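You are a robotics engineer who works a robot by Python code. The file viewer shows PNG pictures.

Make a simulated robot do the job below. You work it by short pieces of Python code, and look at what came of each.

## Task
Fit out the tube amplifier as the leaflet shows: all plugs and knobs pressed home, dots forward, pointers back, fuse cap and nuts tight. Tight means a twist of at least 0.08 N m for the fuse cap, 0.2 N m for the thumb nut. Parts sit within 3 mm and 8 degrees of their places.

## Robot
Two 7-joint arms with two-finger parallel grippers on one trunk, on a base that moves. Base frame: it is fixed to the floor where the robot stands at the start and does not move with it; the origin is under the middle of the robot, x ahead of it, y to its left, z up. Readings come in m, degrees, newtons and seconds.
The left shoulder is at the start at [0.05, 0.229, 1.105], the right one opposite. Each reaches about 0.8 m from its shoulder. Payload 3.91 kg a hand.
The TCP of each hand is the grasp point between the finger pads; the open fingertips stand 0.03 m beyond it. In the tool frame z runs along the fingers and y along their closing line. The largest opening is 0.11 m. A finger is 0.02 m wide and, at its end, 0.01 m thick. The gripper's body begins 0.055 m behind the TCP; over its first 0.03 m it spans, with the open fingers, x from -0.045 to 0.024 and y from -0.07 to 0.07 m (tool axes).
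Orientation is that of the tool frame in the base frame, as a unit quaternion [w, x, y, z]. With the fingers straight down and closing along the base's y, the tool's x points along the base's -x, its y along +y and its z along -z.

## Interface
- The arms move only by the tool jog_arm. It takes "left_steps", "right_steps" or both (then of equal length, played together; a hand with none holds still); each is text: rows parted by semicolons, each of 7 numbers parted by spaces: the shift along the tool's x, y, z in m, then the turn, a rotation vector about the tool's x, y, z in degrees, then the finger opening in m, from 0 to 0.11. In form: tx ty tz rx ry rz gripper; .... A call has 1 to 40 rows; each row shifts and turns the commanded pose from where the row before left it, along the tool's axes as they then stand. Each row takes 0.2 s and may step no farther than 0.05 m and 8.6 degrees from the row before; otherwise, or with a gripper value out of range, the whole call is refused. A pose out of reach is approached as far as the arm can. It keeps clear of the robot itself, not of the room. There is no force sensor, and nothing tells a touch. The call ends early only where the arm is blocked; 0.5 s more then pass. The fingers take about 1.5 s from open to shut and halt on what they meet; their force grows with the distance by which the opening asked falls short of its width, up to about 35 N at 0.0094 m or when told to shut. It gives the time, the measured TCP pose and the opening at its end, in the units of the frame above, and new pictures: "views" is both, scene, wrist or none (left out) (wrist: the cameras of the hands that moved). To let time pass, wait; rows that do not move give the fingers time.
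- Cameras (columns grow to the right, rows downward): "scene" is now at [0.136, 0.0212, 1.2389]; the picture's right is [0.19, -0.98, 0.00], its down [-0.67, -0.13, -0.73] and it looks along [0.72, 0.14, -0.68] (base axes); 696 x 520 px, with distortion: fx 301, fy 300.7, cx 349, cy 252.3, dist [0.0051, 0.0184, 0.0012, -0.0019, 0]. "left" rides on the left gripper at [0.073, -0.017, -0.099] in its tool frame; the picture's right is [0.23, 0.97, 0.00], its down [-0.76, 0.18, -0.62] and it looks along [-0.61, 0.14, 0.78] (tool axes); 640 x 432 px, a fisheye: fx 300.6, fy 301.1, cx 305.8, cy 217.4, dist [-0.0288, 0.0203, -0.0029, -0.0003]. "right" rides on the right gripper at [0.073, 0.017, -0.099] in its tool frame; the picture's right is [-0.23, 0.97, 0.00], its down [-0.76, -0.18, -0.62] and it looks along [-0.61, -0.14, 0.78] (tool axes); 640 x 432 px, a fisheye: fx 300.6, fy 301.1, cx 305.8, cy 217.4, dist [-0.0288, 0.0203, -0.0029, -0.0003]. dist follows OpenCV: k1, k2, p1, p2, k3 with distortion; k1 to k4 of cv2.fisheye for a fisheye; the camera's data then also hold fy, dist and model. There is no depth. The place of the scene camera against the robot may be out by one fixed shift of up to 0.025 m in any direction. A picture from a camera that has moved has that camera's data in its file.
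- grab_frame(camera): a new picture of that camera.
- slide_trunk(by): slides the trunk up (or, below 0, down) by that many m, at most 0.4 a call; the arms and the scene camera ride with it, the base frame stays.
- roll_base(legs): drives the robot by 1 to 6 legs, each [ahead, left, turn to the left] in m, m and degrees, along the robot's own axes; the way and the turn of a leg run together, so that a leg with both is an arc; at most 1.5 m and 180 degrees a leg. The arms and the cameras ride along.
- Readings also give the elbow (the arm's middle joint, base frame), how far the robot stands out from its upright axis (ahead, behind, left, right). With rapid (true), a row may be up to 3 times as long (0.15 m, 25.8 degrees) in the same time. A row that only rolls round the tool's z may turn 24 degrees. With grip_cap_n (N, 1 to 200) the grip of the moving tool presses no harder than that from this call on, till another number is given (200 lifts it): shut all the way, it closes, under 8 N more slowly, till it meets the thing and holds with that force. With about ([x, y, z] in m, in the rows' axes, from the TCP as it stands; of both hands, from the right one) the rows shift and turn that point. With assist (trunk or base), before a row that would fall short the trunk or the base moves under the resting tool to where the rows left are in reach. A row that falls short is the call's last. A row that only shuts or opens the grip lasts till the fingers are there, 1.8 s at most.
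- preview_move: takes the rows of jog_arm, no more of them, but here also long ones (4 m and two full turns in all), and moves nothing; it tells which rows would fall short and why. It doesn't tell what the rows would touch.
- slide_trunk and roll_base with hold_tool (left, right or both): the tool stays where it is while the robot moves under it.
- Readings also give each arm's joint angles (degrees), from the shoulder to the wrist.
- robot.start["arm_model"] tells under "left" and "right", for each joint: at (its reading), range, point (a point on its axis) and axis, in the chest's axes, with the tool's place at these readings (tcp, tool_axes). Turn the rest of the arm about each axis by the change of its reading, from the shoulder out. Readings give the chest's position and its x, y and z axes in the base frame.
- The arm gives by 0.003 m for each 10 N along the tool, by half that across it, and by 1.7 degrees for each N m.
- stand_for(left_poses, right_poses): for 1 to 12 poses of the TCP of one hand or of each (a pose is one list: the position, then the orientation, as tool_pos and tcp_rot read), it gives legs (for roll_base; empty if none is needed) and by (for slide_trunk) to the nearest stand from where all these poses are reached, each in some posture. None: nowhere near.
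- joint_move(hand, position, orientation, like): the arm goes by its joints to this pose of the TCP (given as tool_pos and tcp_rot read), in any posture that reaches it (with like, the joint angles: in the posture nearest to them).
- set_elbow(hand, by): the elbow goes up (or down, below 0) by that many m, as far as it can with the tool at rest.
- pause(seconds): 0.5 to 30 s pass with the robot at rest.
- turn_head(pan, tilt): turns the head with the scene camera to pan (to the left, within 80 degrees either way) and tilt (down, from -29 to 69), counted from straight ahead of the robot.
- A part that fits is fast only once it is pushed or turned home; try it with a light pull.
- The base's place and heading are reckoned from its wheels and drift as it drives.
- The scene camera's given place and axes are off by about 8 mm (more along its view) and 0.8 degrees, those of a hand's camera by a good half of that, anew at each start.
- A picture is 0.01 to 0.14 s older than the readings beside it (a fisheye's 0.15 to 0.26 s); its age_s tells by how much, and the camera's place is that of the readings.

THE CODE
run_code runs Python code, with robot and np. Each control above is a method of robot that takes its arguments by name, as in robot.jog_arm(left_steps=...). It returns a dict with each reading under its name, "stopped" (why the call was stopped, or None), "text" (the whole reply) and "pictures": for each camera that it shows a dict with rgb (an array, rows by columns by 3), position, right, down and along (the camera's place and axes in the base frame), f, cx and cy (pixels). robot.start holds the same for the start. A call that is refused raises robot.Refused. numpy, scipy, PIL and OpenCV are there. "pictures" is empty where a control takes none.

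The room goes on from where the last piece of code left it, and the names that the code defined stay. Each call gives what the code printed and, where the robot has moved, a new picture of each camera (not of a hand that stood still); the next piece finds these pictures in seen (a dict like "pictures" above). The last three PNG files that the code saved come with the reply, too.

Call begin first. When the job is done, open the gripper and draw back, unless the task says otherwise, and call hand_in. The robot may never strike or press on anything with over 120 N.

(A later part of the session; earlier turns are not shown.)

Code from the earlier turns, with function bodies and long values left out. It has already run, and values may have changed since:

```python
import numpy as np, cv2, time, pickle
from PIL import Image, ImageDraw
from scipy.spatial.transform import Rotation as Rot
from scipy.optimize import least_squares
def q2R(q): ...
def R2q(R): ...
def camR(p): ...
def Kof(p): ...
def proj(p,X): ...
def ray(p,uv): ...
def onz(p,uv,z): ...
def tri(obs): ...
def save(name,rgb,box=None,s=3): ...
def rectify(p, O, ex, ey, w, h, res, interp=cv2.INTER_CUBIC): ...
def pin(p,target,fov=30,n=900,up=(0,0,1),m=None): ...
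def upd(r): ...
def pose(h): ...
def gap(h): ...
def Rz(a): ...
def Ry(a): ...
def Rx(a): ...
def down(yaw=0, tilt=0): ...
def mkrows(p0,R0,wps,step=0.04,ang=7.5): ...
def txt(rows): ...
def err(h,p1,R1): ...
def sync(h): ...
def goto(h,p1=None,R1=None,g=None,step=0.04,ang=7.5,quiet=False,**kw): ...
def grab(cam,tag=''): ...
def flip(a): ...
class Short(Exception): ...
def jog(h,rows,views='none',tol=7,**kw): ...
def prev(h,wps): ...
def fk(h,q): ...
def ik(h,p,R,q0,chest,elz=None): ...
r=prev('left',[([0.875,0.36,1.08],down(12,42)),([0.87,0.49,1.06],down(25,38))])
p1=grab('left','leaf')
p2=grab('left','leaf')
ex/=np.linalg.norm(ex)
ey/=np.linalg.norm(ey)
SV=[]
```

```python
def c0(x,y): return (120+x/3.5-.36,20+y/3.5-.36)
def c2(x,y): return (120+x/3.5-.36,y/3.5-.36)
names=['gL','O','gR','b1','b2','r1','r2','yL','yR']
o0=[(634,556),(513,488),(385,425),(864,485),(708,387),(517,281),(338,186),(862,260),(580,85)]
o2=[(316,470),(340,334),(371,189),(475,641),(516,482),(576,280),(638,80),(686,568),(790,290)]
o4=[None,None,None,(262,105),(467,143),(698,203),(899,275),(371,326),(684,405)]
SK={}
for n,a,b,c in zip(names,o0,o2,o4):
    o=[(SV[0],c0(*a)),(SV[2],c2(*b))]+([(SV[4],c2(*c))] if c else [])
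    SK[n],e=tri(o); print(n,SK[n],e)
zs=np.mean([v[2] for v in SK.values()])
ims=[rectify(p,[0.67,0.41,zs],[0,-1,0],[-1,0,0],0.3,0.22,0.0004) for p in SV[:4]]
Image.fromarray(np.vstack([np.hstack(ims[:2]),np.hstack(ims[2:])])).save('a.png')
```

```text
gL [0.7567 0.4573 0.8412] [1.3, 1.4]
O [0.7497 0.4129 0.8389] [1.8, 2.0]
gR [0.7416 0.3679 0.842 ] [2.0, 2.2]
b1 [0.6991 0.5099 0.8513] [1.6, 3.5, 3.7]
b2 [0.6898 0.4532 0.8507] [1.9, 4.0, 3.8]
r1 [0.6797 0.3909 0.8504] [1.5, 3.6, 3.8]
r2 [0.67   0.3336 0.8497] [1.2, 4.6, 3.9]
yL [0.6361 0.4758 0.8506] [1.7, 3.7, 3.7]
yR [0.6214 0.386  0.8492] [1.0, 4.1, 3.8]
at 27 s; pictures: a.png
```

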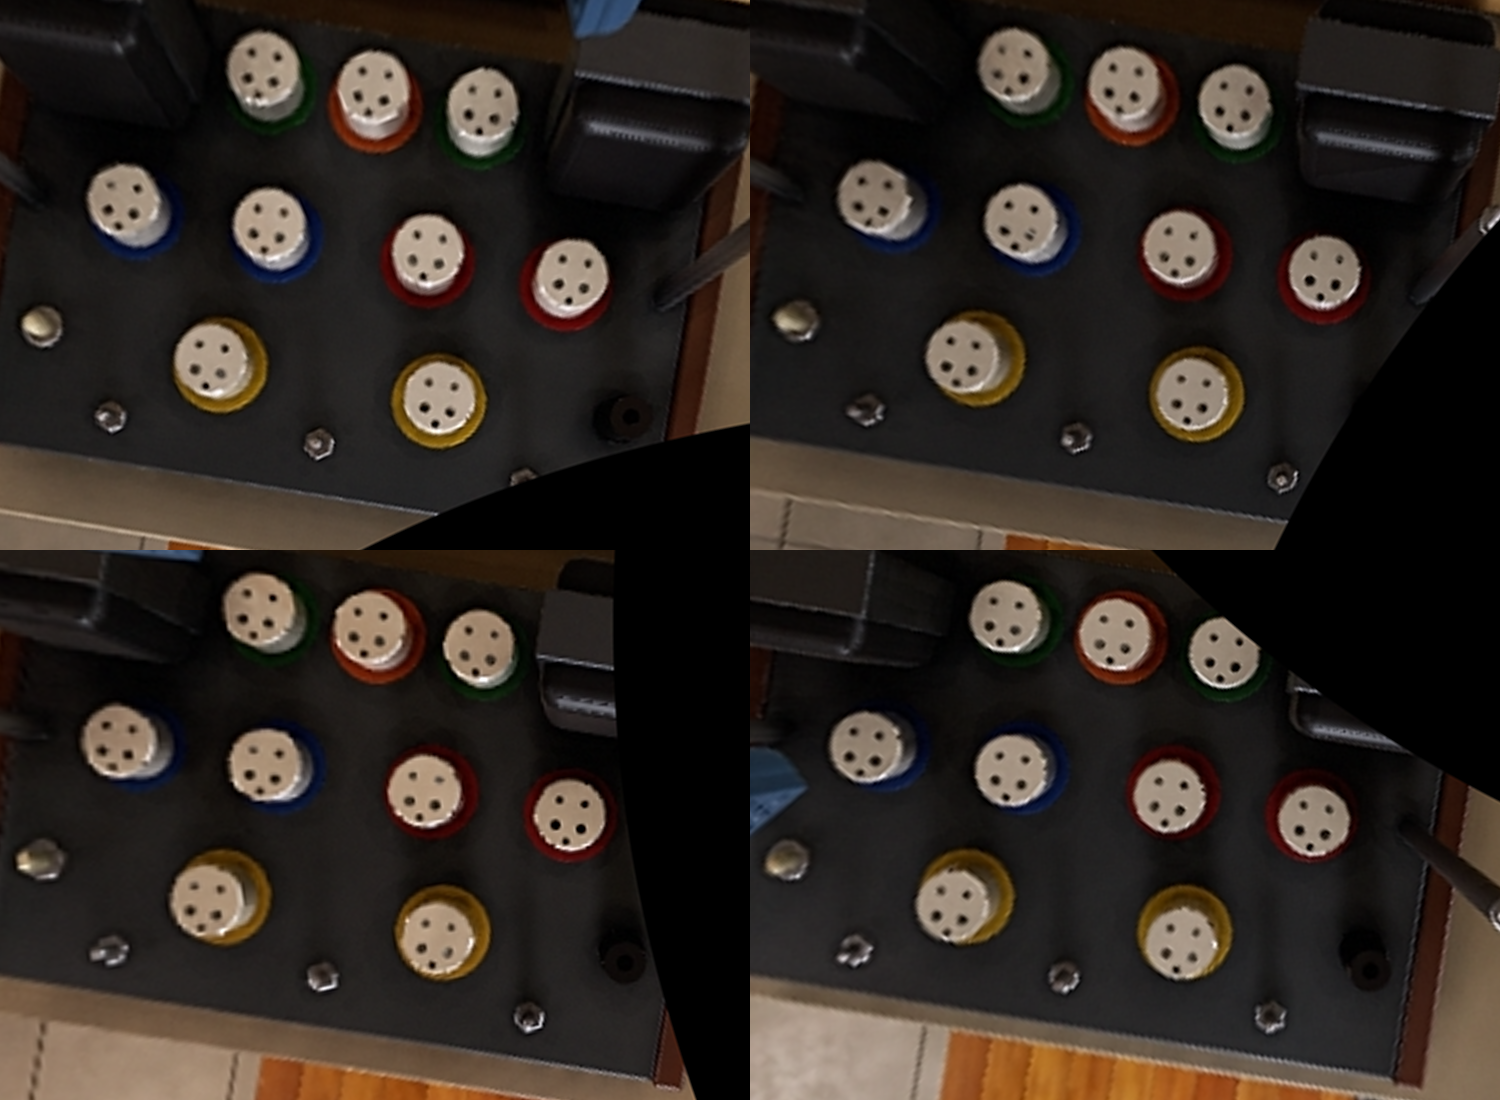

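```python
def look(h,p,R,tag='',wait=0.6,**kw):
    goto(h,p,R,**kw); upd(robot.pause(seconds=wait)); return grab(h,tag)
for p,R in [([0.68,0.41,1.04],down(130,-15)),([0.66,0.44,1.04],down(80,20)),([0.68,0.42,0.96],down(80,0)),([0.66,0.42,0.95],down(80,25)),([0.65,0.42,0.95],down(45,20)),([0.66,0.42,0.95],down(15,25)),([0.64,0.42,0.94],down(10,0)),([0.62,0.42,0.93],down(20,0)@Rx(15)),([0.62,0.42,0.93],down(20,0)@Rx(-15)),([0.62,0.41,0.93],down(50,0)),([0.62,0.41,1.0],down(30,10))]:
    SV.append(look('left',p,R,'amp')); print(SV[-1]['q'])
save('a.png',SV[-5]['rgb'],(120,0,520,320),3.5)
save('b.png',SV[8]['rgb'],(120,0,520,320),3.5)
```

```text
left at [0.681  0.4107 1.0381] err mm [ 1.   0.7 -1.9] deg [-0.15  0.1  -0.26] gap 0.11
[107.8, 57.2, -96.2, 70.8, -74.9, 89.4, -35.4]
left at [0.6589 0.4387 1.038 ] err mm [-1.1 -1.3 -2. ] deg [ 0.2   0.07 -0.28] gap 0.11
[113.8, 53.0, -105.9, 79.5, -96.4, 100.6, -77.9]
left at [0.6788 0.4225 0.9556] err mm [-1.2  2.5 -4.4] deg [-0.18 -0.15 -0.14] gap 0.11
[102.1, 52.4, -102.9, 68.6, -82.0, 89.4, -84.7]
left at [0.6592 0.419  0.9467] err mm [-0.8 -1.  -3.3] deg [ 0.17 -0.03 -0.06] gap 0.11
[105.6, 52.0, -110.7, 86.3, -103.0, 92.1, -67.1]
left at [0.6512 0.4188 0.9495] err mm [ 1.2 -1.2 -0.5] deg [ 0.02 -0.04 -0.36] gap 0.11
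[108.2, 62.0, -110.4, 95.4, -101.5, 80.8, -101.1]
left at [0.6596 0.4202 0.9488] err mm [-0.4  0.2 -1.2] deg [-0.05  0.06  0.06] gap 0.11
[106.8, 68.2, -108.6, 98.8, -102.7, 68.8, -131.5]
left at [0.6388 0.4205 0.9377] err mm [-1.2  0.5 -2.3] deg [-0.11 -0.01 -0.48] gap 0.11
[106.3, 59.4, -109.7, 81.6, -81.0, 85.6, -149.9]
left at [0.6189 0.4207 0.9272] err mm [-1.1  0.7 -2.8] deg [ 0.21 -0.13 -0.12] gap 0.11
[103.1, 69.0, -106.3, 86.3, -73.0, 77.5, -145.4]
left at [0.6194 0.4204 0.9275] err mm [-0.6  0.4 -2.5] deg [-0.04 -0.18 -0.17] gap 0.11
[108.7, 55.8, -115.5, 87.0, -89.2, 92.0, -131.6]
left at [0.6195 0.4103 0.9288] err mm [-0.5  0.3 -1.2] deg [ 0.04 -0.36  0.16] gap 0.11
[106.7, 62.5, -110.4, 88.5, -82.3, 84.6, -105.6]
left at [0.6209 0.4081 0.9986] err mm [ 0.9 -1.9 -1.4] deg [ 0.06 -0.08  0.14] gap 0.11
[114.2, 64.9, -107.4, 95.5, -88.2, 88.4, -120.5]
at 48 s; pictures: scene, left, a.png, b.png
```

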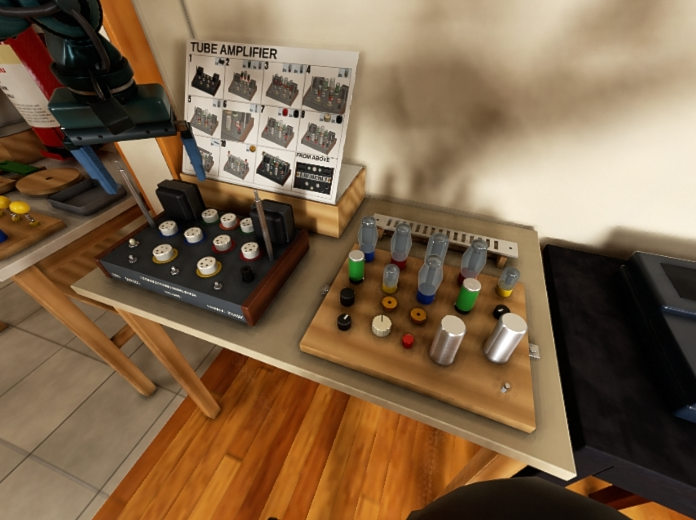

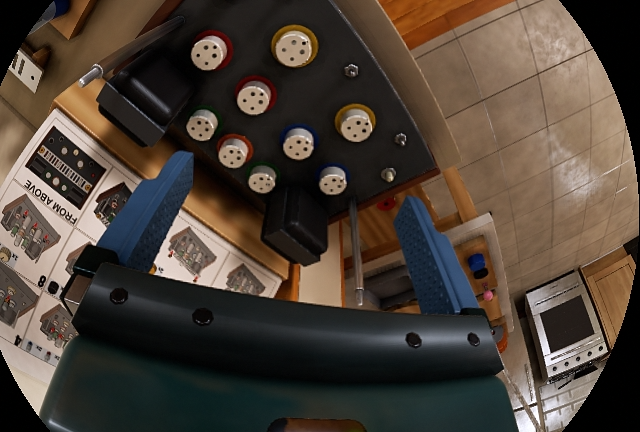

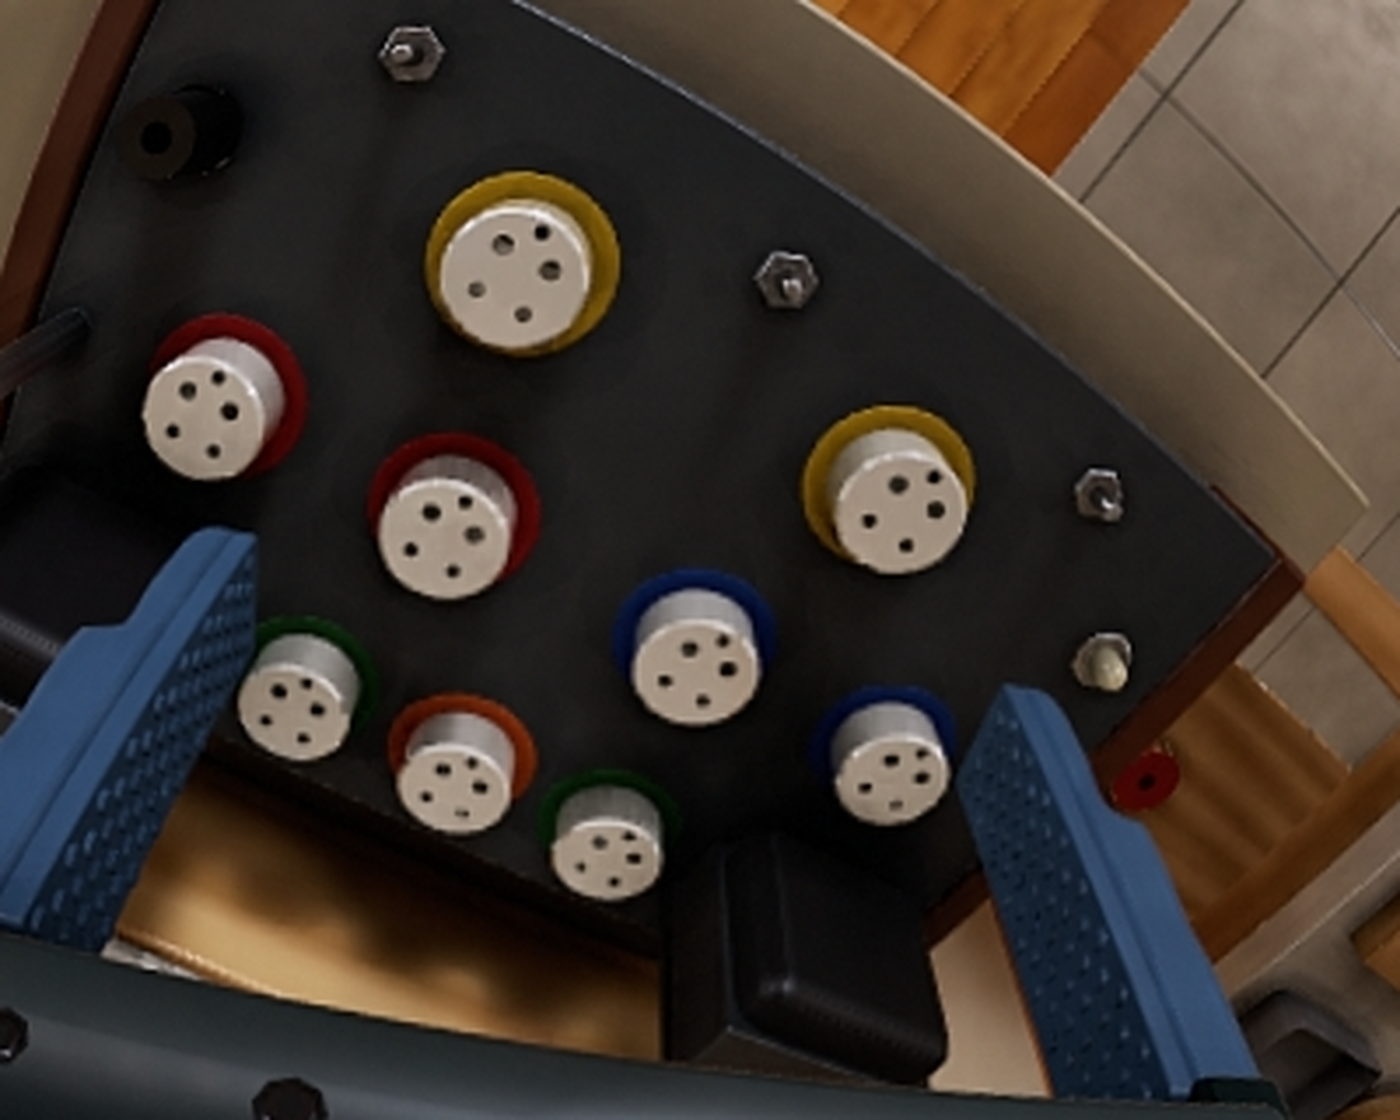

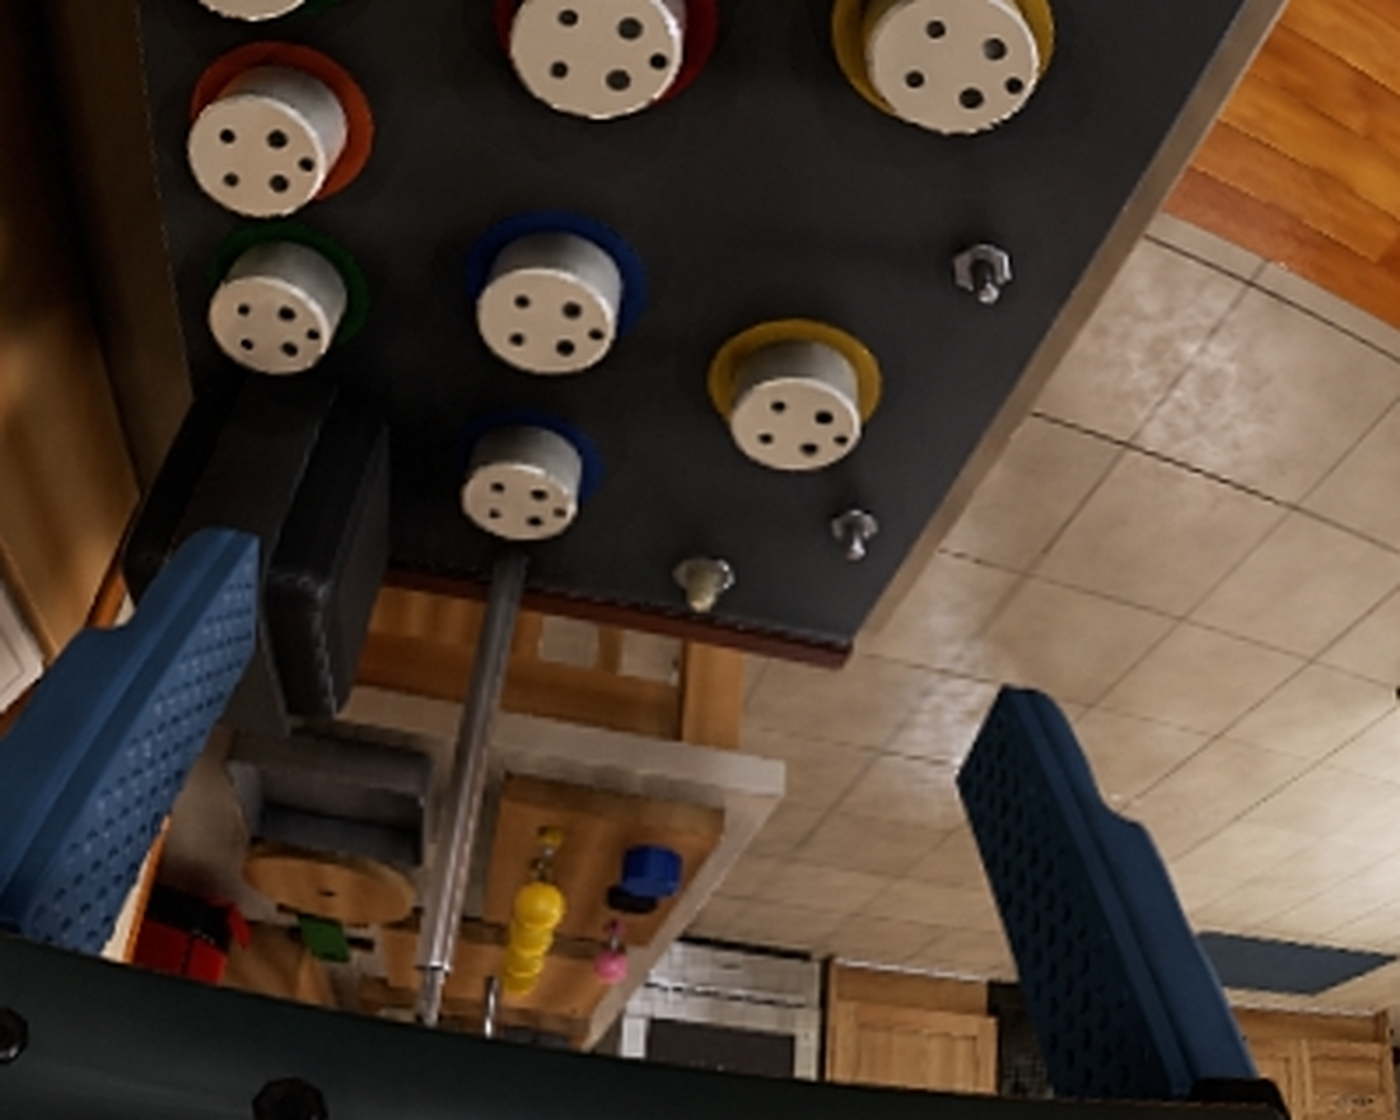

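```python
lib6 = r'''
def withpose(p,pos,R):
    q=dict(p); q['position']=np.asarray(pos,float); q['right'],q['down'],q['along']=R[:,0],R[:,1],R[:,2]; return q
def gray(im): return im.astype(np.float32)@np.array([.3,.5,.2],np.float32)
PAT=np.array([[-.0052,.0053],[-.0052,-.0053],[.0052,.0053],[.0052,-.0053],[-.0115,0]])
PR=np.array([.0021,.0021,.0016,.0016,.0015])
def socktemp(res,R=0.0142,half=0.016):
    n=int(round(2*half/res)); a=(np.arange(n)-n/2)*res
    V,U=np.meshgrid(-a,-a)
    T=(np.hypot(U,V)<R).astype(np.float32)
    for (u,v),r in zip(PAT,PR): T[np.hypot(U-u,V-v)<r]=0
    M=(np.hypot(U,V)<R-0.0005).astype(np.float32)
    return cv2.GaussianBlur(T,(0,0),0.0005/res),M
def findsock(p,C,yaw,search=0.012,res=0.0002,minscore=0.6):
    # returns pixel places of the 5 marks
    eu=Rz(yaw)[:,0]; ev=Rz(yaw)[:,1]; w=0.032+2*search
    im=rectify(p,C,-ev,-eu,w,w,res); g=gray(im)
    T,M=socktemp(res)
    sc=cv2.matchTemplate(g,T,cv2.TM_CCOEFF_NORMED,mask=M); sc[~np.isfinite(sc)]=-1
    sc0=cv2.matchTemplate(g,T,cv2.TM_CCOEFF_NORMED)
    tot=sc+0.5*sc0
    iy,ix=np.unravel_index(np.argmax(tot),sc.shape)
    if sc[iy,ix]<minscore: return None
    n=g.shape[0]; cx=ix+T.shape[1]/2; cy=iy+T.shape[0]/2
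    Y,X=np.mgrid[:n,:n]; out=[]
    white=np.percentile(g[np.hypot(X-cx,Y-cy)<0.012/res],70)
    for (u,v),r in zip(PAT,PR):
        x,y=cx-v/res,cy-u/res
        for it in range(4):
            m=np.hypot(X-x,Y-y)<(r+0.0009)/res
            wt=np.clip((0.85*white-g)/(0.4*white),0,1)*m
            if wt.sum()<5: return None
            x,y=(wt*X).sum()/wt.sum(),(wt*Y).sum()/wt.sum()
        out.append(np.asarray(C)-ev*(x-n/2)*res-eu*(y-n/2)*res)
    uv=proj(p,np.array(out))
    if (uv<6).any() or (uv[:,0]>634).any() or (uv[:,1]>426).any(): return None
    return uv,float(sc[iy,ix])
'''
open('lib6.py','w').write(lib6); exec(lib6)
OBS=[]
for i,p in enumerate(SV):
    s=''
    for j,n in enumerate(names):
        C=SK[n].copy(); 
        if j<3: C[:2]+=[-0.004,0]
        C[2]=0.85
        r=findsock(p,C,-9.3)
        if r: OBS.append((i,j,r[0])); s+=' %s %.2f'%(n,r[1])
    print(i,s)
def ba(OBS,SV,S0,pat0):
    nv=len(SV)
    def un(x):
        cams=[withpose(p,p['position']+x[6*i:6*i+3],Rot.from_rotvec(x[6*i+3:6*i+6]).as_matrix()@camR(p)) for i,p in enumerate(SV)]
        S=x[6*nv:6*nv+27].reshape(9,3); pat=x[6*nv+27:].reshape(5,2); return cams,S,pat
    def f(x):
        cams,S,pat=un(x); r=[]
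        for i,j,uv in OBS: r.append((proj(cams[i],S[j]+np.c_[pat,np.zeros(5)])-uv).ravel()/0.3)
        r.append((x[:6*nv].reshape(-1,6)/np.array([.005]*3+[.01]*3)).ravel()); r.append(pat[:4].mean(0)*1e5)
        return np.concatenate(r)
    x0=np.r_[np.zeros(6*nv),S0.ravel(),pat0.ravel()]
    s=least_squares(f,x0,loss='soft_l1',x_scale=0.001,max_nfev=30); return un(s.x),s
S0=np.array([SK[n] for n in names]); S0[:,2]=0.85
t=time.time(); (cams,Sx,pat),s=ba(OBS,SV,S0,PAT@Rz(-9.3)[:2,:2].T); print(time.time()-t)
print('rms px',np.sqrt(np.mean(s.fun[:len(OBS)*10]**2))*0.3); print(Sx); print(pat@Rz(-9.3)[:2,:2]*1000)
```

```text
0  gL 0.83 O 0.86 gR 0.83 b1 0.81 b2 0.87 r1 0.85 r2 0.82 yL 0.85 yR 0.85
1  gL 0.74 O 0.88 gR 0.83 b1 0.74 b2 0.81 r1 0.83 r2 0.79 yL 0.89 yR 0.85
2  gL 0.82 O 0.86 gR 0.79 b1 0.75 b2 0.86 r1 0.86 r2 0.83 yL 0.85 yR 0.84
3  gL 0.77 O 0.85 b1 0.79 b2 0.89 r1 0.88 r2 0.83 yL 0.90 yR 0.86
4  b1 0.80 b2 0.85 r1 0.88 r2 0.84 yL 0.91 yR 0.90
5  gL 0.75 O 0.86 gR 0.83 b1 0.79 b2 0.84 r1 0.86 r2 0.80 yL 0.86 yR 0.86
6  gL 0.82 b1 0.81 b2 0.87 yL 0.88
7  gL 0.62 O 0.69 b1 0.62 b2 0.72 r1 0.69 yL 0.77 yR 0.71
8 
9 
10 
11  b2 0.61 yL 0.62
12 
13 
14 
15  gL 0.65 O 0.79 gR 0.78 b1 0.73 b2 0.78 r1 0.81 r2 0.72 yL 0.80 yR 0.72
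19.867682933807373
rms px 0.08011843799646906
[[0.7579 0.4611 0.833 ]
 [0.7503 0.4149 0.8329]
 [0.7428 0.3688 0.8325]
 [0.7031 0.5196 0.8327]
 [0.6931 0.4586 0.8325]
 [0.6823 0.392  0.8321]
 [0.6723 0.3311 0.832 ]
 [0.6364 0.4832 0.8322]
 [0.6206 0.3869 0.8317]]
[[ -5.3375   5.4446]
 [ -5.3467  -5.4611]
 [  5.3435   5.451 ]
 [  5.3407  -5.4346]
 [-11.3764   0.0331]]
at 48 s; pictures: none, as the robot has not moved
```

```python
PAT=np.array([[-.00534,.00545],[-.00534,-.00545],[.00534,.00545],[.00534,-.00545],[-.0114,0]])
OBS=[]
for i,p in enumerate(SV):
    s=''
    for j,n in enumerate(names):
        r=findsock(p,Sx[j],-9.3,search=0.014)
        if r: OBS.append((i,j,r[0])); s+=' %s %.2f'%(n,r[1])
    print(i,s)
from scipy.sparse import lil_matrix
t=time.time(); (cams,Sx,pat),s=ba(OBS,SV,Sx,pat); print(time.time()-t)
print('rms px',np.sqrt(np.mean(s.fun[:len(OBS)*10]**2))*0.3); print(Sx); print(pat@Rz(-9.3)[:2,:2]*1000)
def handeye(src):
    def f(x):
        G=Rot.from_rotvec(x[:3]).as_matrix(); c=Sx.mean(0); X=Rot.from_rotvec(x[10:13]).as_matrix()@RC0; r=[]
        for p,cm in zip(SV,cams):
            P,R=src(p)
            cp=c+x[3:6]+(1+x[6])*G@(cm['position']-c); cR=G@camR(cm)
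            r.append(np.r_[(P+R@x[7:10]+(x[13:16] if src is srcC else 0)-cp)*1000,np.degrees(Rot.from_matrix(R@X@cR.T).as_rotvec())*4])
        return np.array(r)
    s=least_squares(lambda x:np.r_[f(x).ravel(),x[13:16]*1e4],np.r_[np.zeros(7),TC0,np.zeros(6)]); r=f(s.x); r[:,3:]/=4
    print('G',np.degrees(s.x[:3]),'t',s.x[3:6],'scale',s.x[6],'tc',s.x[7:10],'rc',np.degrees(s.x[10:13])); print('std',r.std(0)); return s.x,r
TC0=np.array([0.0732,-0.0171,-0.099]); RC0=np.mean([p['tR'].T@camR(p) for p in SV],0); u,_,vt=np.linalg.svd(RC0); RC0=u@vt
print(RC0, np.mean([p['tR'].T@(p['position']-p['tp']) for p in SV],0),np.std([p['tR'].T@(p['position']-p['tp']) for p in SV],0))
srcT=lambda p:(p['tp'],p['tR']); srcC=lambda p:(p['cp'],p['cR'])
def srcP(p):
    R=camR(p)@RC0.T; return p['position']-R@TC0,R
for nm,src in(('tcp',srcT),('cmd',srcC),('cam',srcP)):
    print(nm); x,r=handeye(src); print(r.round(2))
```

```text
0  gL 0.91 O 0.96 gR 0.93 b1 0.93 b2 0.96 r1 0.96 r2 0.96 yL 0.95 yR 0.95
1  gL 0.88 O 0.96 gR 0.92 b1 0.88 b2 0.90 r1 0.94 r2 0.93 yL 0.96 yR 0.96
2  gL 0.91 O 0.96 gR 0.93 b1 0.89 b2 0.94 r1 0.95 r2 0.95 yL 0.93 yR 0.92
3  gL 0.91 O 0.95 b1 0.93 b2 0.96 r1 0.96 r2 0.95 yL 0.96 yR 0.95
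4  b1 0.93 b2 0.95 r1 0.96 r2 0.95 yL 0.96 yR 0.95
5  gL 0.89 O 0.94 gR 0.93 b1 0.91 b2 0.94 r1 0.95 r2 0.93 yL 0.95 yR 0.95
6  gL 0.94 b1 0.95 b2 0.96 yL 0.97
7  gL 0.88 O 0.97 gR 0.93 b1 0.92 b2 0.96 r1 0.95 yL 0.97 yR 0.94
8  gL 0.88 O 0.95 b1 0.91 b2 0.95 yL 0.95 yR 0.84
9  gL 0.84 O 0.95 gR 0.93 b1 0.89 b2 0.96 r1 0.96 yL 0.95
10  gL 0.87 O 0.89 gR 0.90 b1 0.88 b2 0.94 r1 0.96 yL 0.95
11  gL 0.89 O 0.93 gR 0.94 b1 0.89 b2 0.95 r1 0.94 r2 0.92 yL 0.95 yR 0.91
12  gL 0.86 O 0.92 gR 0.85 b1 0.87 b2 0.94 r1 0.95 r2 0.87 yR 0.92
13  gL 0.86 O 0.91 b1 0.86 b2 0.94 r2 0.89 yL 0.94 yR 0.91
14  gL 0.85 gR 0.92 b1 0.86 b2 0.94 r1 0.94 r2 0.92 yL 0.94 yR 0.92
15  gL 0.87 O 0.95 gR 0.92 b1 0.91 b2 0.95 r1 0.97 r2 0.94 yL 0.97 yR 0.92
26.71448802947998
rms px 0.08426837400915546
[[0.7598 0.4614 0.8277]
 [0.7521 0.4146 0.8275]
 [0.7444 0.3678 0.8273]
 [0.7042 0.5207 0.8275]
 [0.6941 0.4588 0.8272]
 [0.6831 0.3913 0.8269]
 [0.6729 0.3296 0.8267]
 [0.6366 0.4837 0.827 ]
 [0.6206 0.3861 0.8266]]
[[ -5.4069   5.5138]
 [ -5.4411  -5.5362]
 [  5.4254   5.5215]
 [  5.4226  -5.4992]
 [-11.5442   0.0259]]
[[ 0.2271 -0.7615 -0.6071]
 [ 0.9739  0.1776  0.1416]
 [ 0.     -0.6234  0.7819]] [ 0.0727 -0.0172 -0.097 ] [0.0009 0.001  0.0009]
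tcp
G [-0.1815  0.1628 -0.1172] t [-0.0011 -0.0023 -0.0119] scale 0.04821629583025063 tc [ 0.0805 -0.0157 -0.0982] rc [-0.0042  0.3444  0.0927]
std [0.6977 0.5946 0.6371 0.0972 0.1328 0.088 ]
[[-1.05  1.37  1.14 -0.26 -0.14 -0.04]
 [-0.22 -0.13 -0.42 -0.05 -0.12  0.13]
 [-1.24  0.05 -0.92  0.11 -0.23 -0.12]
 [-0.54 -0.85 -0.11 -0.03 -0.2  -0.06]
 [-0.18  0.18 -0.64  0.02  0.12  0.08]
 [ 1.13  0.37  0.29  0.08  0.1  -0.04]
 [-0.41 -0.35  0.01 -0.03 -0.1  -0.02]
 [ 0.55  0.96 -0.06 -0.1   0.04 -0.08]
 [-0.23 -0.84 -0.16 -0.07  0.08  0.06]
 [ 1.29 -0.52  0.32  0.05  0.03 -0.03]
 [ 0.4  -0.63  1.04  0.12  0.03  0.23]
 [-0.43 -0.19 -0.61  0.04 -0.09 -0.02]
 [-0.02  0.39 -0.18  0.06  0.24 -0.05]
 [-0.32  0.08 -1.05  0.09 -0.03 -0.03]
 [ 0.49  0.4   0.57  0.11  0.14 -0.08]
 [ 0.78 -0.31  0.77 -0.04  0.15  0.09]]
cmd
G [-0.1228  0.2026 -0.1617] t [-0.0006 -0.0022 -0.0092] scale 0.04637041233015622 tc [ 0.0805 -0.0156 -0.0981] rc [-0.0492  0.3065  0.2958]
std [0.7645 0.83   0.7454 0.098  0.1853 0.1301]
[[ 1.65  0.08  0.53 -0.07  0.15 -0.07]
 [-1.12  0.33 -0.66 -0.01 -0.26 -0.06]
 [-1.21  0.08  0.55  0.01 -0.31  0.07]
 [-0.09 -0.02  0.4   0.17 -0.18  0.2 ]
 [ 0.6   1.02 -0.18 -0.07  0.35  0.08]
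 [-0.77 -0.27  0.06  0.07 -0.08 -0.05]
 [ 0.32  0.93 -0.14 -0.07 -0.12  0.13]
 [ 1.03 -1.82  2.06  0.07  0.19 -0.09]
 [-0.23  0.08  0.6  -0.08  0.18  0.  ]
 [-0.42  0.23 -1.44  0.14 -0.02  0.09]
 [-0.16 -0.57 -0.37  0.14 -0.09  0.02]
 [ 0.31 -1.05 -0.58  0.14 -0.03  0.18]
 [ 0.3  -0.35  0.27 -0.12  0.17  0.05]
 [ 0.25 -0.5  -0.4  -0.13  0.2   0.11]
 [ 0.55 -0.08 -0.33  0.06  0.21 -0.19]
 [-1.    1.93 -0.38  0.08  0.12 -0.3 ]]
cam
G [-0.1995  0.1142  0.0627] t [-0.0008 -0.0015 -0.0139] scale 0.051324277290739455 tc [ 0.0809 -0.0157 -0.099 ] rc [ 0.0147  0.3368 -0.0867]
std [0.6781 0.5223 0.4723 0.0733 0.1048 0.0552]
[[-0.39  1.1   0.36 -0.11  0.01 -0.08]
 [-1.1   0.37  0.37  0.01 -0.07  0.05]
 [ 0.56  0.07  1.18 -0.01 -0.15  0.02]
 [ 0.13 -0.35 -0.71  0.12 -0.07 -0.03]
 [ 0.42  0.44 -0.38 -0.06  0.18  0.03]
 [-1.15 -0.33 -0.18  0.    0.06 -0.02]
 [-0.81  0.46  0.28 -0.06 -0.19 -0.05]
 [ 0.32  0.17  0.38  0.05 -0.06  0.01]
 [-0.24  0.25 -0.72 -0.02 -0.02 -0.04]
 [ 0.28 -0.61 -0.48 -0.02  0.06  0.12]
 [ 0.33  0.43 -0.3  -0.09  0.11  0.05]
 [ 0.61  0.01 -0.13  0.08  0.01 -0.09]
 [-0.32 -1.01  0.04  0.17  0.19 -0.05]
 [ 0.06 -0.83 -0.09  0.04  0.01 -0.05]
 [ 1.61  0.01  0.36  0.05  0.14 -0.03]
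 [-0.29 -0.18  0.03  0.07 -0.01  0.04]]
at 48 s; pictures: none, as the robot has not moved
```

```python
c=Sx[3:7].mean(0); u,s_,vt=np.linalg.svd(Sx-c); ez=vt[2]*np.sign(vt[2,2]); ev=Sx[3]-Sx[6]+Sx[0]-Sx[2]+Sx[7]-Sx[8]; ev-=ez*(ev@ez); ev/=np.linalg.norm(ev); eu=np.cross(ev,ez)
Lc=(Sx-c)@np.stack([eu,ev,ez],1)
for sc in (1.048,1.053): print((Lc*sc*1000).round(2).T)
print((np.c_[pat,np.zeros(5)]@np.stack([eu,ev,ez],1)*1053).round(2))
```

```text
[[  67.49   67.49   67.45   -0.01   -0.02    0.03    0.    -63.74  -63.72]
 [  49.62   -0.09  -49.8   101.49   35.8   -35.84 -101.46   51.81  -51.81]
 [   0.08    0.03    0.05    0.04    0.     -0.08    0.04    0.05    0.12]]
[[  67.81   67.81   67.77   -0.01   -0.02    0.03    0.    -64.05  -64.02]
 [  49.86   -0.09  -50.04  101.98   35.97  -36.01 -101.94   52.06  -52.05]
 [   0.08    0.04    0.05    0.04    0.     -0.08    0.04    0.05    0.12]]
[[ -5.69   5.8    0.01]
 [ -5.73  -5.83   0.06]
 [  5.71   5.82  -0.06]
 [  5.71  -5.79  -0.01]
 [-12.16   0.02   0.07]]
at 48 s; pictures: none, as the robot has not moved
```

```python
lib7 = r'''
names=['gL','O','gR','b1','b2','r1','r2','yL','yR']
AP={n:np.array([u,v,0.])/1000 for n,(u,v) in zip(names,[(67.9,50),(67.9,0),(67.9,-50),(0,102),(0,36),(0,-36),(0,-102),(-64.05,52.05),(-64.05,-52.05)])}
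PAT=np.array([[-.00571,.00581],[-.00571,-.00581],[.00571,.00581],[.00571,-.00581],[-.01216,0]])
PR=np.array([.0022,.0022,.0017,.0017,.0016])
PAT3=np.c_[PAT,np.zeros(5)]
def A2W(a): return AO+np.asarray(a,float)@AR.T
def W2A(w): return (np.asarray(w,float)-AO)@AR
def pnp(p,X,uv,w=(0.01,0.02),sig=0.15):
    R0=camR(p)
    def mk(x): return withpose(p,p['position']+x[:3],Rot.from_rotvec(x[3:]).as_matrix()@R0)
    s=least_squares(lambda x:np.r_[(proj(mk(x),X)-uv).ravel()/sig,x[:3]/w[0],x[3:]/w[1]],np.zeros(6),loss='soft_l1',x_scale=0.001)
    q=mk(s.x); q['rms']=float(np.sqrt(np.mean(s.fun[:-6]**2))*sig); q['dx']=s.x
    q['cov']=np.linalg.inv(s.jac.T@s.jac); return q
def meanR(Rs,w=None): return Rot.from_matrix(np.array(Rs)).mean(w).as_matrix()
'''
open('lib7.py','w').write(lib7); exec(lib7)
AO=np.array([0.6875,0.423,0.814]); AR=Rz(-9.35)
cams=[]
for i,p in enumerate(SV):
    X=np.vstack([A2W(AP[names[j]]+PAT3) for ii,j,uv in OBS if ii==i]); uv=np.vstack([uv for ii,j,uv in OBS if ii==i])
    cams.append(pnp(p,X,uv,w=(0.05,0.1)))
print([round(c['rms'],2) for c in cams]); print(np.sqrt(np.diag(cams[0]['cov']))*1000,np.sqrt(np.diag(cams[11]['cov']))*1000)
TCN=np.array([0.073,-0.017,-0.099])
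def srcP(p):
    R=camR(p)@RC0.T; return p['position']-R@TCN,R
def he(srcs,level=False):
    def f(x):
        G=Rot.from_rotvec(x[:3]*(np.array([0,0,1]) if level else 1)).as_matrix(); X=Rot.from_rotvec(x[9:12]).as_matrix()@RC0; r=[]
        for k,src in enumerate(srcs):
          for p,cm in zip(SV,cams):
            P,R=src(p)
            cp=AO+x[3:6]+G@(cm['position']-AO); cR=G@camR(cm)
            b=x[12+6*k:18+6*k]*(k>0)
            r.append(np.r_[(P+R@x[6:9]+b[:3]-cp)*1000,np.degrees(Rot.from_matrix(Rot.from_rotvec(b[3:]).as_matrix()@R@X@cR.T).as_rotvec())*5])
        return np.array(r)
    s=least_squares(lambda x:np.r_[f(x).ravel(),x*1e-3],np.r_[np.zeros(6),TCN,np.zeros(3+6*len(srcs))]); r=f(s.x); r[:,3:]/=5
    sd=np.sqrt(np.diag(np.linalg.pinv(s.jac.T@s.jac)))*0.65
    print('G',np.degrees(s.x[:3]),'t',s.x[3:6],'tc',s.x[6:9],sd[6:9],'rc',np.degrees(s.x[9:12])); print('bias',s.x[18:].reshape(-1,6)*[1e3,1e3,1e3,57,57,57]); print('std',r.reshape(len(srcs),-1,6).std(1)); return s.x,r
for sr in ([srcT],[srcP],[srcC],[srcP,srcT,srcC]): x,r=he(sr)
x,r=he([srcP,srcT,srcC],True)
```

```text
[0.1, 0.1, 0.1, 0.07, 0.08, 0.09, 0.06, 0.07, 0.07, 0.07, 0.08, 0.08, 0.14, 0.08, 0.09, 0.09]
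[0.5647 0.6257 0.2958 1.775  1.7662 0.5209] [0.2083 0.2578 0.1719 0.9408 0.9518 0.4158]
G [ 0.0106 -0.0509 -0.138 ] t [-0.0003 -0.0002  0.0003] tc [ 0.0807 -0.0158 -0.0988] [0.0002 0.0003 0.0008] rc [-0.032   0.4044  0.1527]
bias []
std [[0.6894 0.6245 0.7074 0.1035 0.1215 0.0914]]
G [ 0.0019 -0.0968 -0.0233] t [-0.0001  0.0006 -0.0011] tc [ 0.0807 -0.0155 -0.0993] [0.0002 0.0003 0.0008] rc [-0.0121  0.3924  0.0376]
bias []
std [[0.7534 0.6152 0.4521 0.0877 0.0951 0.0623]]
G [ 0.0735  0.0087 -0.1206] t [ 0.0002 -0.      0.0027] tc [ 0.0809 -0.0158 -0.0988] [0.0002 0.0003 0.0008] rc [-0.0956  0.3715  0.2967]
bias []
std [[0.795  0.9208 0.7698 0.1131 0.1803 0.13  ]]
G [ 0.01   -0.0671 -0.1448] t [-0.      0.0005 -0.0014] tc [ 0.0808 -0.0156 -0.099 ] [0.0001 0.0002 0.0005] rc [-0.0491  0.3902  0.1579]
bias [[ 0.3182  0.6354 -1.955  -0.0201 -0.0137 -0.0041]
 [-0.5089  0.6775 -4.2875 -0.038  -0.0579 -0.1618]]
std [[0.7545 0.6964 0.445  0.0947 0.0831 0.0662]
 [0.6761 0.6562 0.7076 0.1046 0.1201 0.0931]
 [0.8191 0.8788 0.7544 0.108  0.1893 0.1291]]
G [ 0.      0.     -0.1451] t [-0.0003  0.0004 -0.0015] tc [ 0.0808 -0.0157 -0.099 ] [0.0001 0.0002 0.0005] rc [-0.0663  0.4056  0.16  ]
bias [[ 0.3182  0.6354 -1.955  -0.0273  0.0372 -0.0039]
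 [-0.509   0.6775 -4.2875 -0.0453 -0.007  -0.1617]]
std [[0.7796 0.6932 0.4407 0.0998 0.0817 0.0679]
 [0.6931 0.6597 0.6716 0.1066 0.1195 0.0949]
 [0.8238 0.8769 0.7635 0.1065 0.1879 0.1295]]
at 48 s; pictures: none, as the robot has not moved
```

```python
TC={'left':np.array([0.0808,-0.0157,-0.099])}; RC={'left':Rot.from_rotvec(np.radians([-0.06,0.40,0.16])).as_matrix()@RC0}
RCN={'left':RC0}; TCNN={'left':TCN}
# world = TCP reading frame
AOn=AO+x[3:6]-x[18:21]; ARn=Rz(np.degrees(x[2]))@AR
cams=[withpose(c,AOn+(ARn@AR.T)@(c['position']-AO),ARn@AR.T@camR(c)) for c in cams]
AO,AR=AOn,ARn; AYAW=np.degrees(np.arctan2(AR[1,0],AR[0,0])); print(AO,AYAW)
PB={'left':-x[18:21]}
lib8=r'''
def readpose(p):
    h=p['cam']; R1=camR(p)@RCN[h].T; P1=p['position']-R1@TCNN[h]+PB[h]
    return (P1+p['tp'])/2, meanR([R1,p['tR']])
def cal(p):
    h=p['cam']; P,R=readpose(p); return withpose(p,P+R@TC[h],R@RC[h])
def toolof(c):
    h=c['cam']; R=camR(c)@RC[h].T; return c['position']-R@TC[h],R
def intool(p): return withpose(p,TC[p['cam']],RC[p['cam']])
def overlay(name,p,pts,box=None,s=4,lines=(),rot=False,gain=1.0):
    box=box or (0,0,p['rgb'].shape[1],p['rgb'].shape[0])
    a=p['rgb'] if gain==1 else (255*(p['rgb']/255.)**(1/gain)).astype(np.uint8)
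    im=Image.fromarray(a).crop(box); im=im.resize((int(im.width*s),int(im.height*s)),Image.BICUBIC); d=ImageDraw.Draw(im)
    T=lambda X:(proj(p,X)-box[:2]+0.5)*s
    if len(pts):
        for x,y in T(pts): d.line([x-4,y,x+4,y],fill=(255,0,255)); d.line([x,y-4,x,y+4],fill=(255,0,255))
    for i,L in enumerate(lines): d.line([tuple(v) for v in T(L)],fill=[(0,255,0),(0,255,255),(255,255,0)][i%3])
    if rot: im=im.rotate(180)
    if name: im.save(name)
    return im
def circ(C,r,R=np.eye(3),n=48):
    a=np.linspace(0,2*np.pi,n+1); return np.asarray(C)+np.c_[r*np.cos(a),r*np.sin(a),0*a]@R.T
'''
open('lib8.py','w').write(lib8); exec(lib8)
print([ (1000*(cal(p)['position']-c['position'])).round(1) for p,c in zip(SV,cams)])
overlay('a.png',intool(SV[8]),[[0,0,0]],(40,130,520,340),3,lines=[np.array([[.01,s*.055,-.03],[.01,s*.055,.03],[-.01,s*.055,.03],[-.01,s*.055,-.03]]) for s in(1,-1)],gain=1.4)
goto('left',[0.58,0.30,1.05],down(30,0))
TV=[look('left',[0.58,0.06,1.0],down(10,0),'tray')]; print(TV[-1]['q'])
save('b.png',flip(TV[-1]['rgb']),(100,120,620,432),3)
```

```text
[0.6868 0.4228 0.8145] -9.495115274894475
[array([-0.8,  1.3,  0.6]), array([-0.5, -0. , -0.2]), array([-0.2, -0. , -0.1]), array([-0.1, -0.6, -0.6]), array([ 0.4,  0.9, -0.5]), array([-0.2, -0.2, -0.1]), array([-1. ,  0.2,  0.1]), array([0.5, 0.6, 0.3]), array([-0.1, -0.2, -0.2]), array([ 0.9, -0.7,  0. ]), array([ 0.2, -0.2,  0.4]), array([ 0. , -0.2, -0.3]), array([-0.2, -0.5, -0.1]), array([ 0. , -0.5, -0.5]), array([1.3, 0.2, 0.6]), array([ 0.3, -0.4,  0.2])]
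left at [0.5799 0.3007 1.0483] err mm [-0.1  0.7 -1.7] deg [ 0.31 -0.27 -0.23] gap 0.11
left at [0.5788 0.0612 0.998 ] err mm [-1.2  1.2 -2. ] deg [ 0.    0.   -0.02] gap 0.11
[109.5, 20.5, -99.8, 93.7, -72.0, 86.2, -99.0]
at 52 s; pictures: scene, left, a.png, b.png
```

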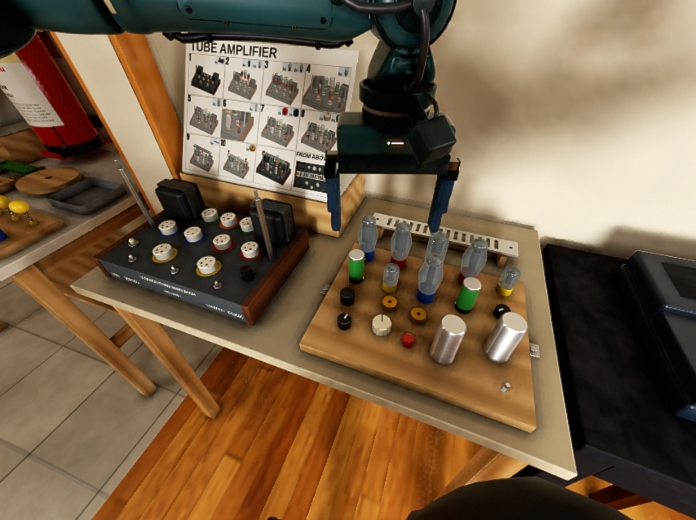

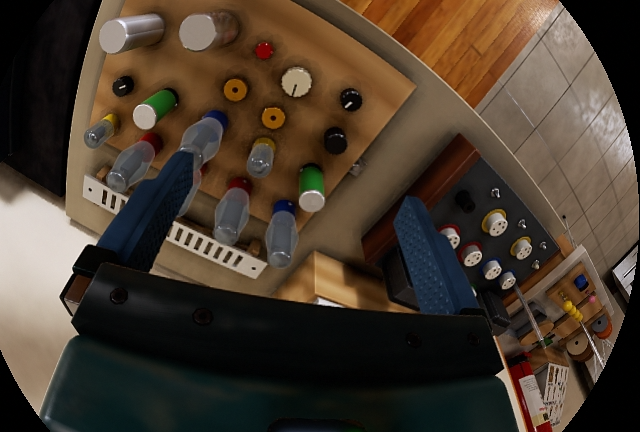

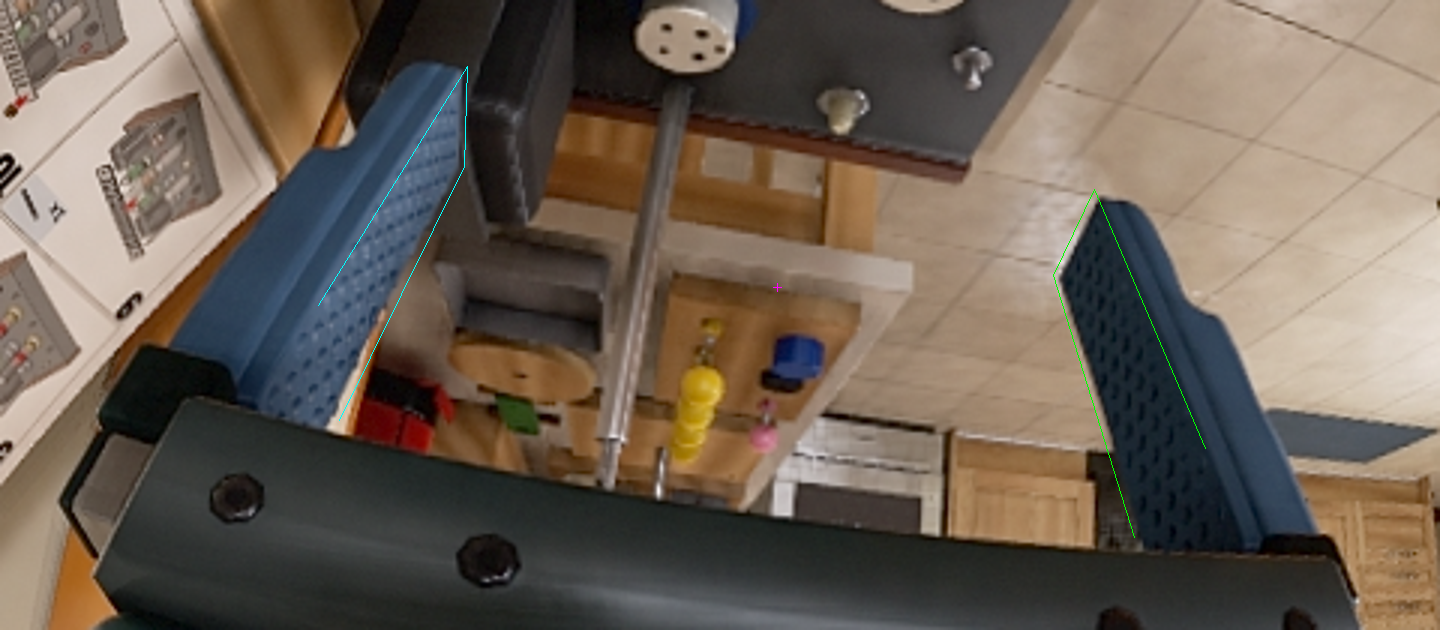

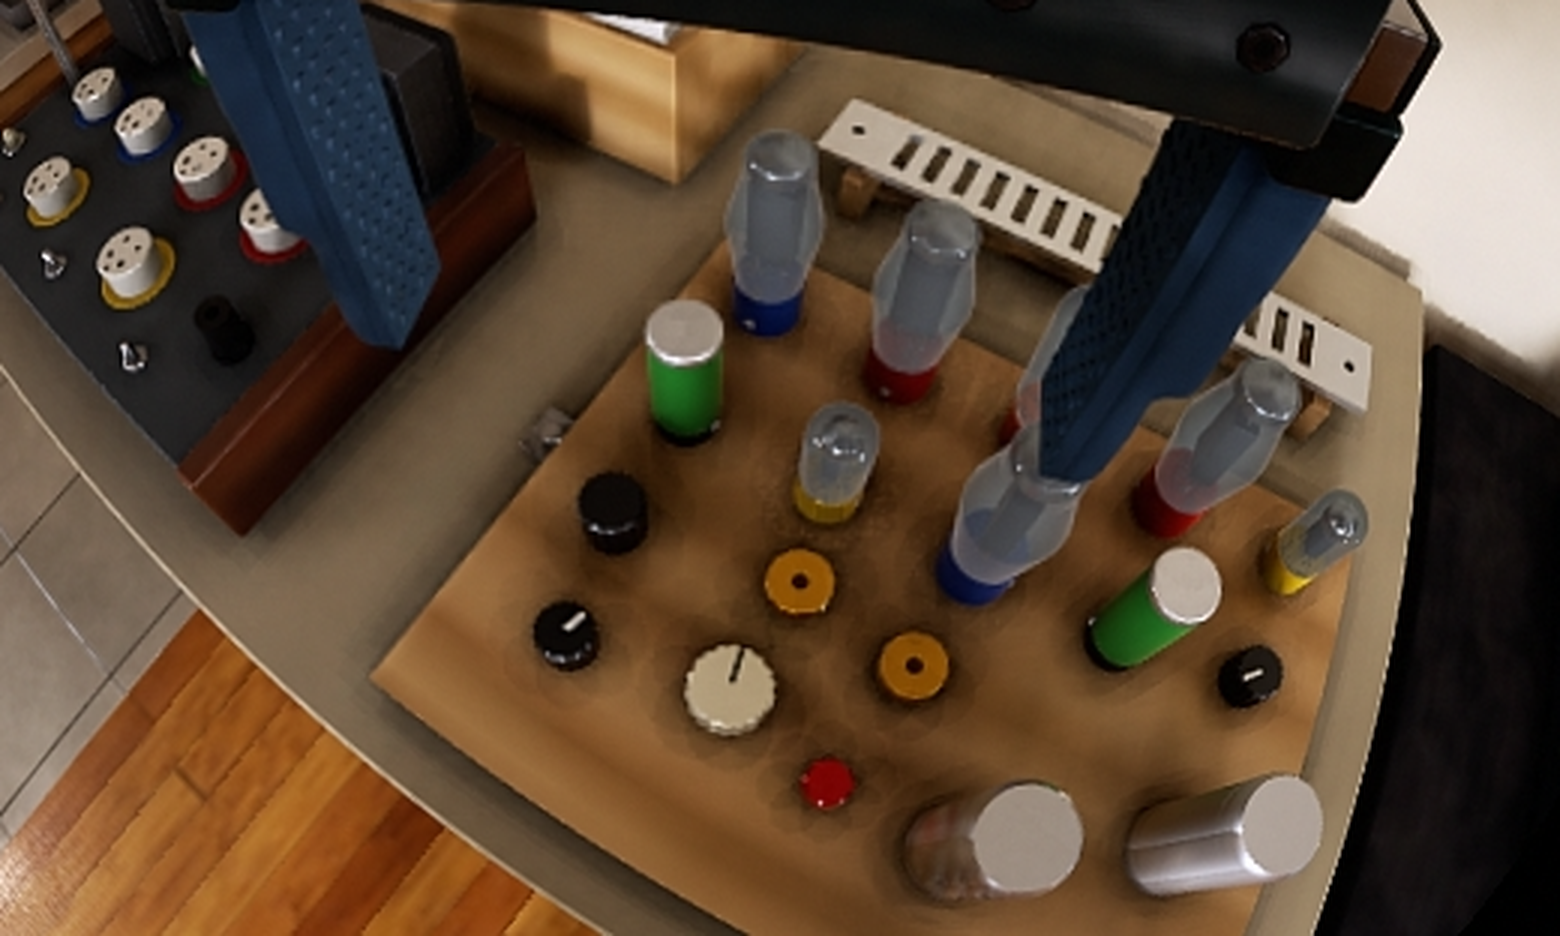

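```python
goto('right',[0.42,-0.42,1.08],down(0,0))
for p,R in [([0.60,0.08,0.95],down(-10,15)),([0.60,-0.06,0.95],down(-10,15)),([0.52,-0.08,0.94],down(-20,0)),([0.62,-0.04,0.96],down(-60,0)),([0.64,0.05,0.96],down(70,0)),([0.68,0.0,0.98],down(-10,0))]:
    r=prev('left',[(p,R)])
    if 'every row' in r['text']:
        TV.append(look('left',p,R,'tray')); print(TV[-1]['q'])
save('a.png',flip(TV[1]['rgb']),(100,120,620,432),3)
save('b.png',flip(TV[2]['rgb']),(100,120,620,432),3)
save('c.png',flip(TV[3]['rgb']),(100,120,620,432),3)
```

```text
NOTE ['right hand out of reach, approached as far as the arm can: row 5 (row 5: joint 1, 6 at its end (1 is at the shoulder); short by 0.009 m and 0.0 degrees)']
time: 53.4
left_tool_pos: [0.5787, 0.0613, 0.9982]
left_tcp_rot: [0.0, -0.087, 0.996, -0.001]
left_finger_gap: 0.11
left_joint angles: [109.4, 20.5, -99.9, 93.8, -72.1, 86.0, -98.9]
left_elbow: [0.4633, 0.3377, 1.2054]
right_tool_pos: [0.437, -0.3796, 1.09]
right_tcp_rot: [0.0, 0.0, 1.0, 0.001]
right_finger_gap: 0.1098
right_joint angles: [162.8, 85.3, -130.5, 117.5, -69.4, 115.8, -145.1]
right_elbow: [0.2057, -0.5164, 1.1413]
right hand out of reach, approached as far as the arm can: row 5 (row 5: joint 1, 6 at its end (1 is at the shoulder); short by 0.009 m and 0.0 degrees)
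right joints allow a turn about the tool's z of: [310.0, -20.0]
trunk travel left (down, up): [-0.326, 0.177]
robot x, y, heading: [0.1315, 0.0161, 0.3]
stands out: [0.494, 0.295, 0.38, 0.599]
chest position: [0.1327, 0.0205, 1.1072]
chest axes: [[1.0, -0.0006, -0.0002], [0.0006, 1.0, -0.0001], [0.0002, 0.0001, 1.0
cmd [ 0.42 -0.42  1.08] err (array([17. , 40.4, 10. ]), array([0.1146, 0.    , 0.    ]))
Traceback (most recent call last):
  File "code23", line 2, in <module>
    goto('right',[0.42,-0.42,1.08],down(0,0))
    ~~~~^^^^^^^^^^^^^^^^^^^^^^^^^^^^^^^^^^^^^
Short
at 53 s; pictures: scene, right
```

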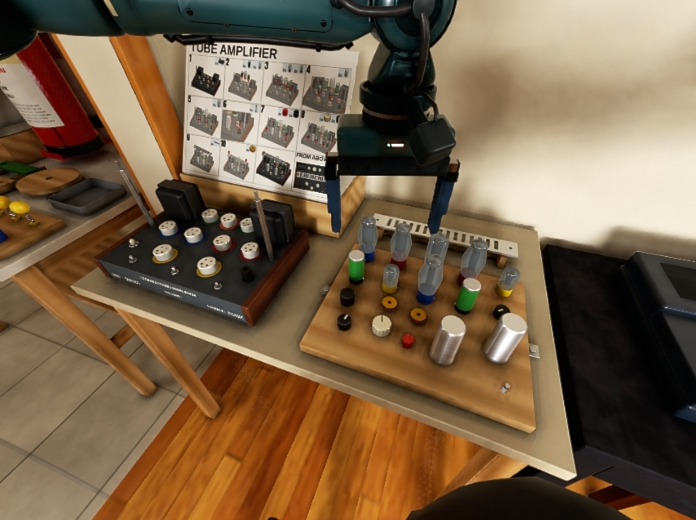

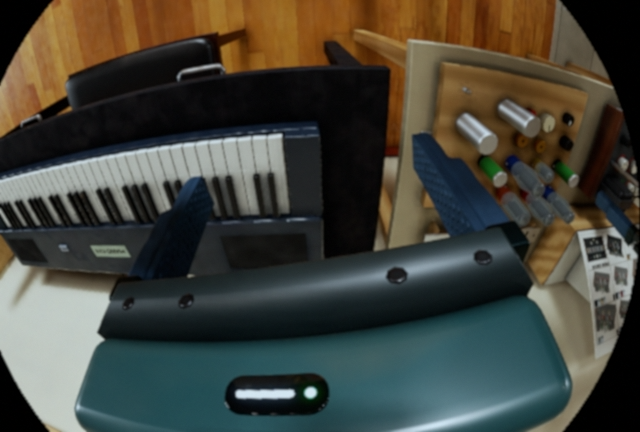

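```python
goto('right',[0.46,-0.36,1.04],down(0,10))
for p,R in [([0.60,0.08,0.95],down(-10,15)),([0.60,-0.06,0.95],down(-10,15)),([0.52,-0.08,0.94],down(-20,0)),([0.62,-0.04,0.96],down(-60,0)),([0.64,0.05,0.96],down(70,0)),([0.68,0.0,0.98],down(-10,0))]:
    r=prev('left',[(p,R)])
    if 'every row' in r['text']:
        TV.append(look('left',p,R,'tray')); print(TV[-1]['q'])
save('a.png',flip(TV[1]['rgb']),(100,120,620,432),3)
save('b.png',flip(TV[2]['rgb']),(100,120,620,432),3)
save('c.png',flip(TV[3]['rgb']),(100,120,620,432),3)
```

```text
right at [ 0.4593 -0.3611  1.041 ] err mm [-0.7 -1.1  1. ] deg [ 0.12  0.02 -0.1 ] gap 0.1098
every row is in reach
left at [0.5988 0.0792 0.9492] err mm [-1.2 -0.8 -0.8] deg [-0.12  0.12 -0.44] gap 0.11
[106.1, 26.7, -104.3, 105.1, -91.8, 73.9, -111.4]
every row is in reach
left at [ 0.5982 -0.0613  0.9474] err mm [-1.8 -1.3 -2.6] deg [ 0.08  0.34 -0.06] gap 0.11
[103.7, 1.6, -101.7, 85.2, -89.7, 75.6, -106.0]
every row is in reach
left at [ 0.5169 -0.0796  0.9362] err mm [-3.1  0.4 -3.8] deg [ 0.09 -0.13 -0.04] gap 0.11
[100.6, -2.2, -97.9, 87.3, -78.8, 82.4, -112.1]
every row is in reach
left at [ 0.6188 -0.0395  0.9568] err mm [-1.2  0.5 -3.2] deg [ 0.07  0.36 -0.  ] gap 0.11
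[98.5, 0.5, -95.2, 69.1, -80.0, 88.3, -171.8]
every row is in reach
left at [0.6397 0.0505 0.9577] err mm [-0.3  0.5 -2.3] deg [ 0.07 -0.09  0.21] gap 0.11
[104.7, 13.7, -104.3, 78.0, -73.8, 82.8, -48.6]
every row is in reach
left at [ 0.6787 -0.0005  0.9775] err mm [-1.3 -0.5 -2.5] deg [0.12 0.1  0.02] gap 0.11
[100.4, 0.2, -96.9, 54.9, -77.6, 90.7, -135.9]
at 69 s; pictures: scene, right, left, a.png, b.png, c.png
```

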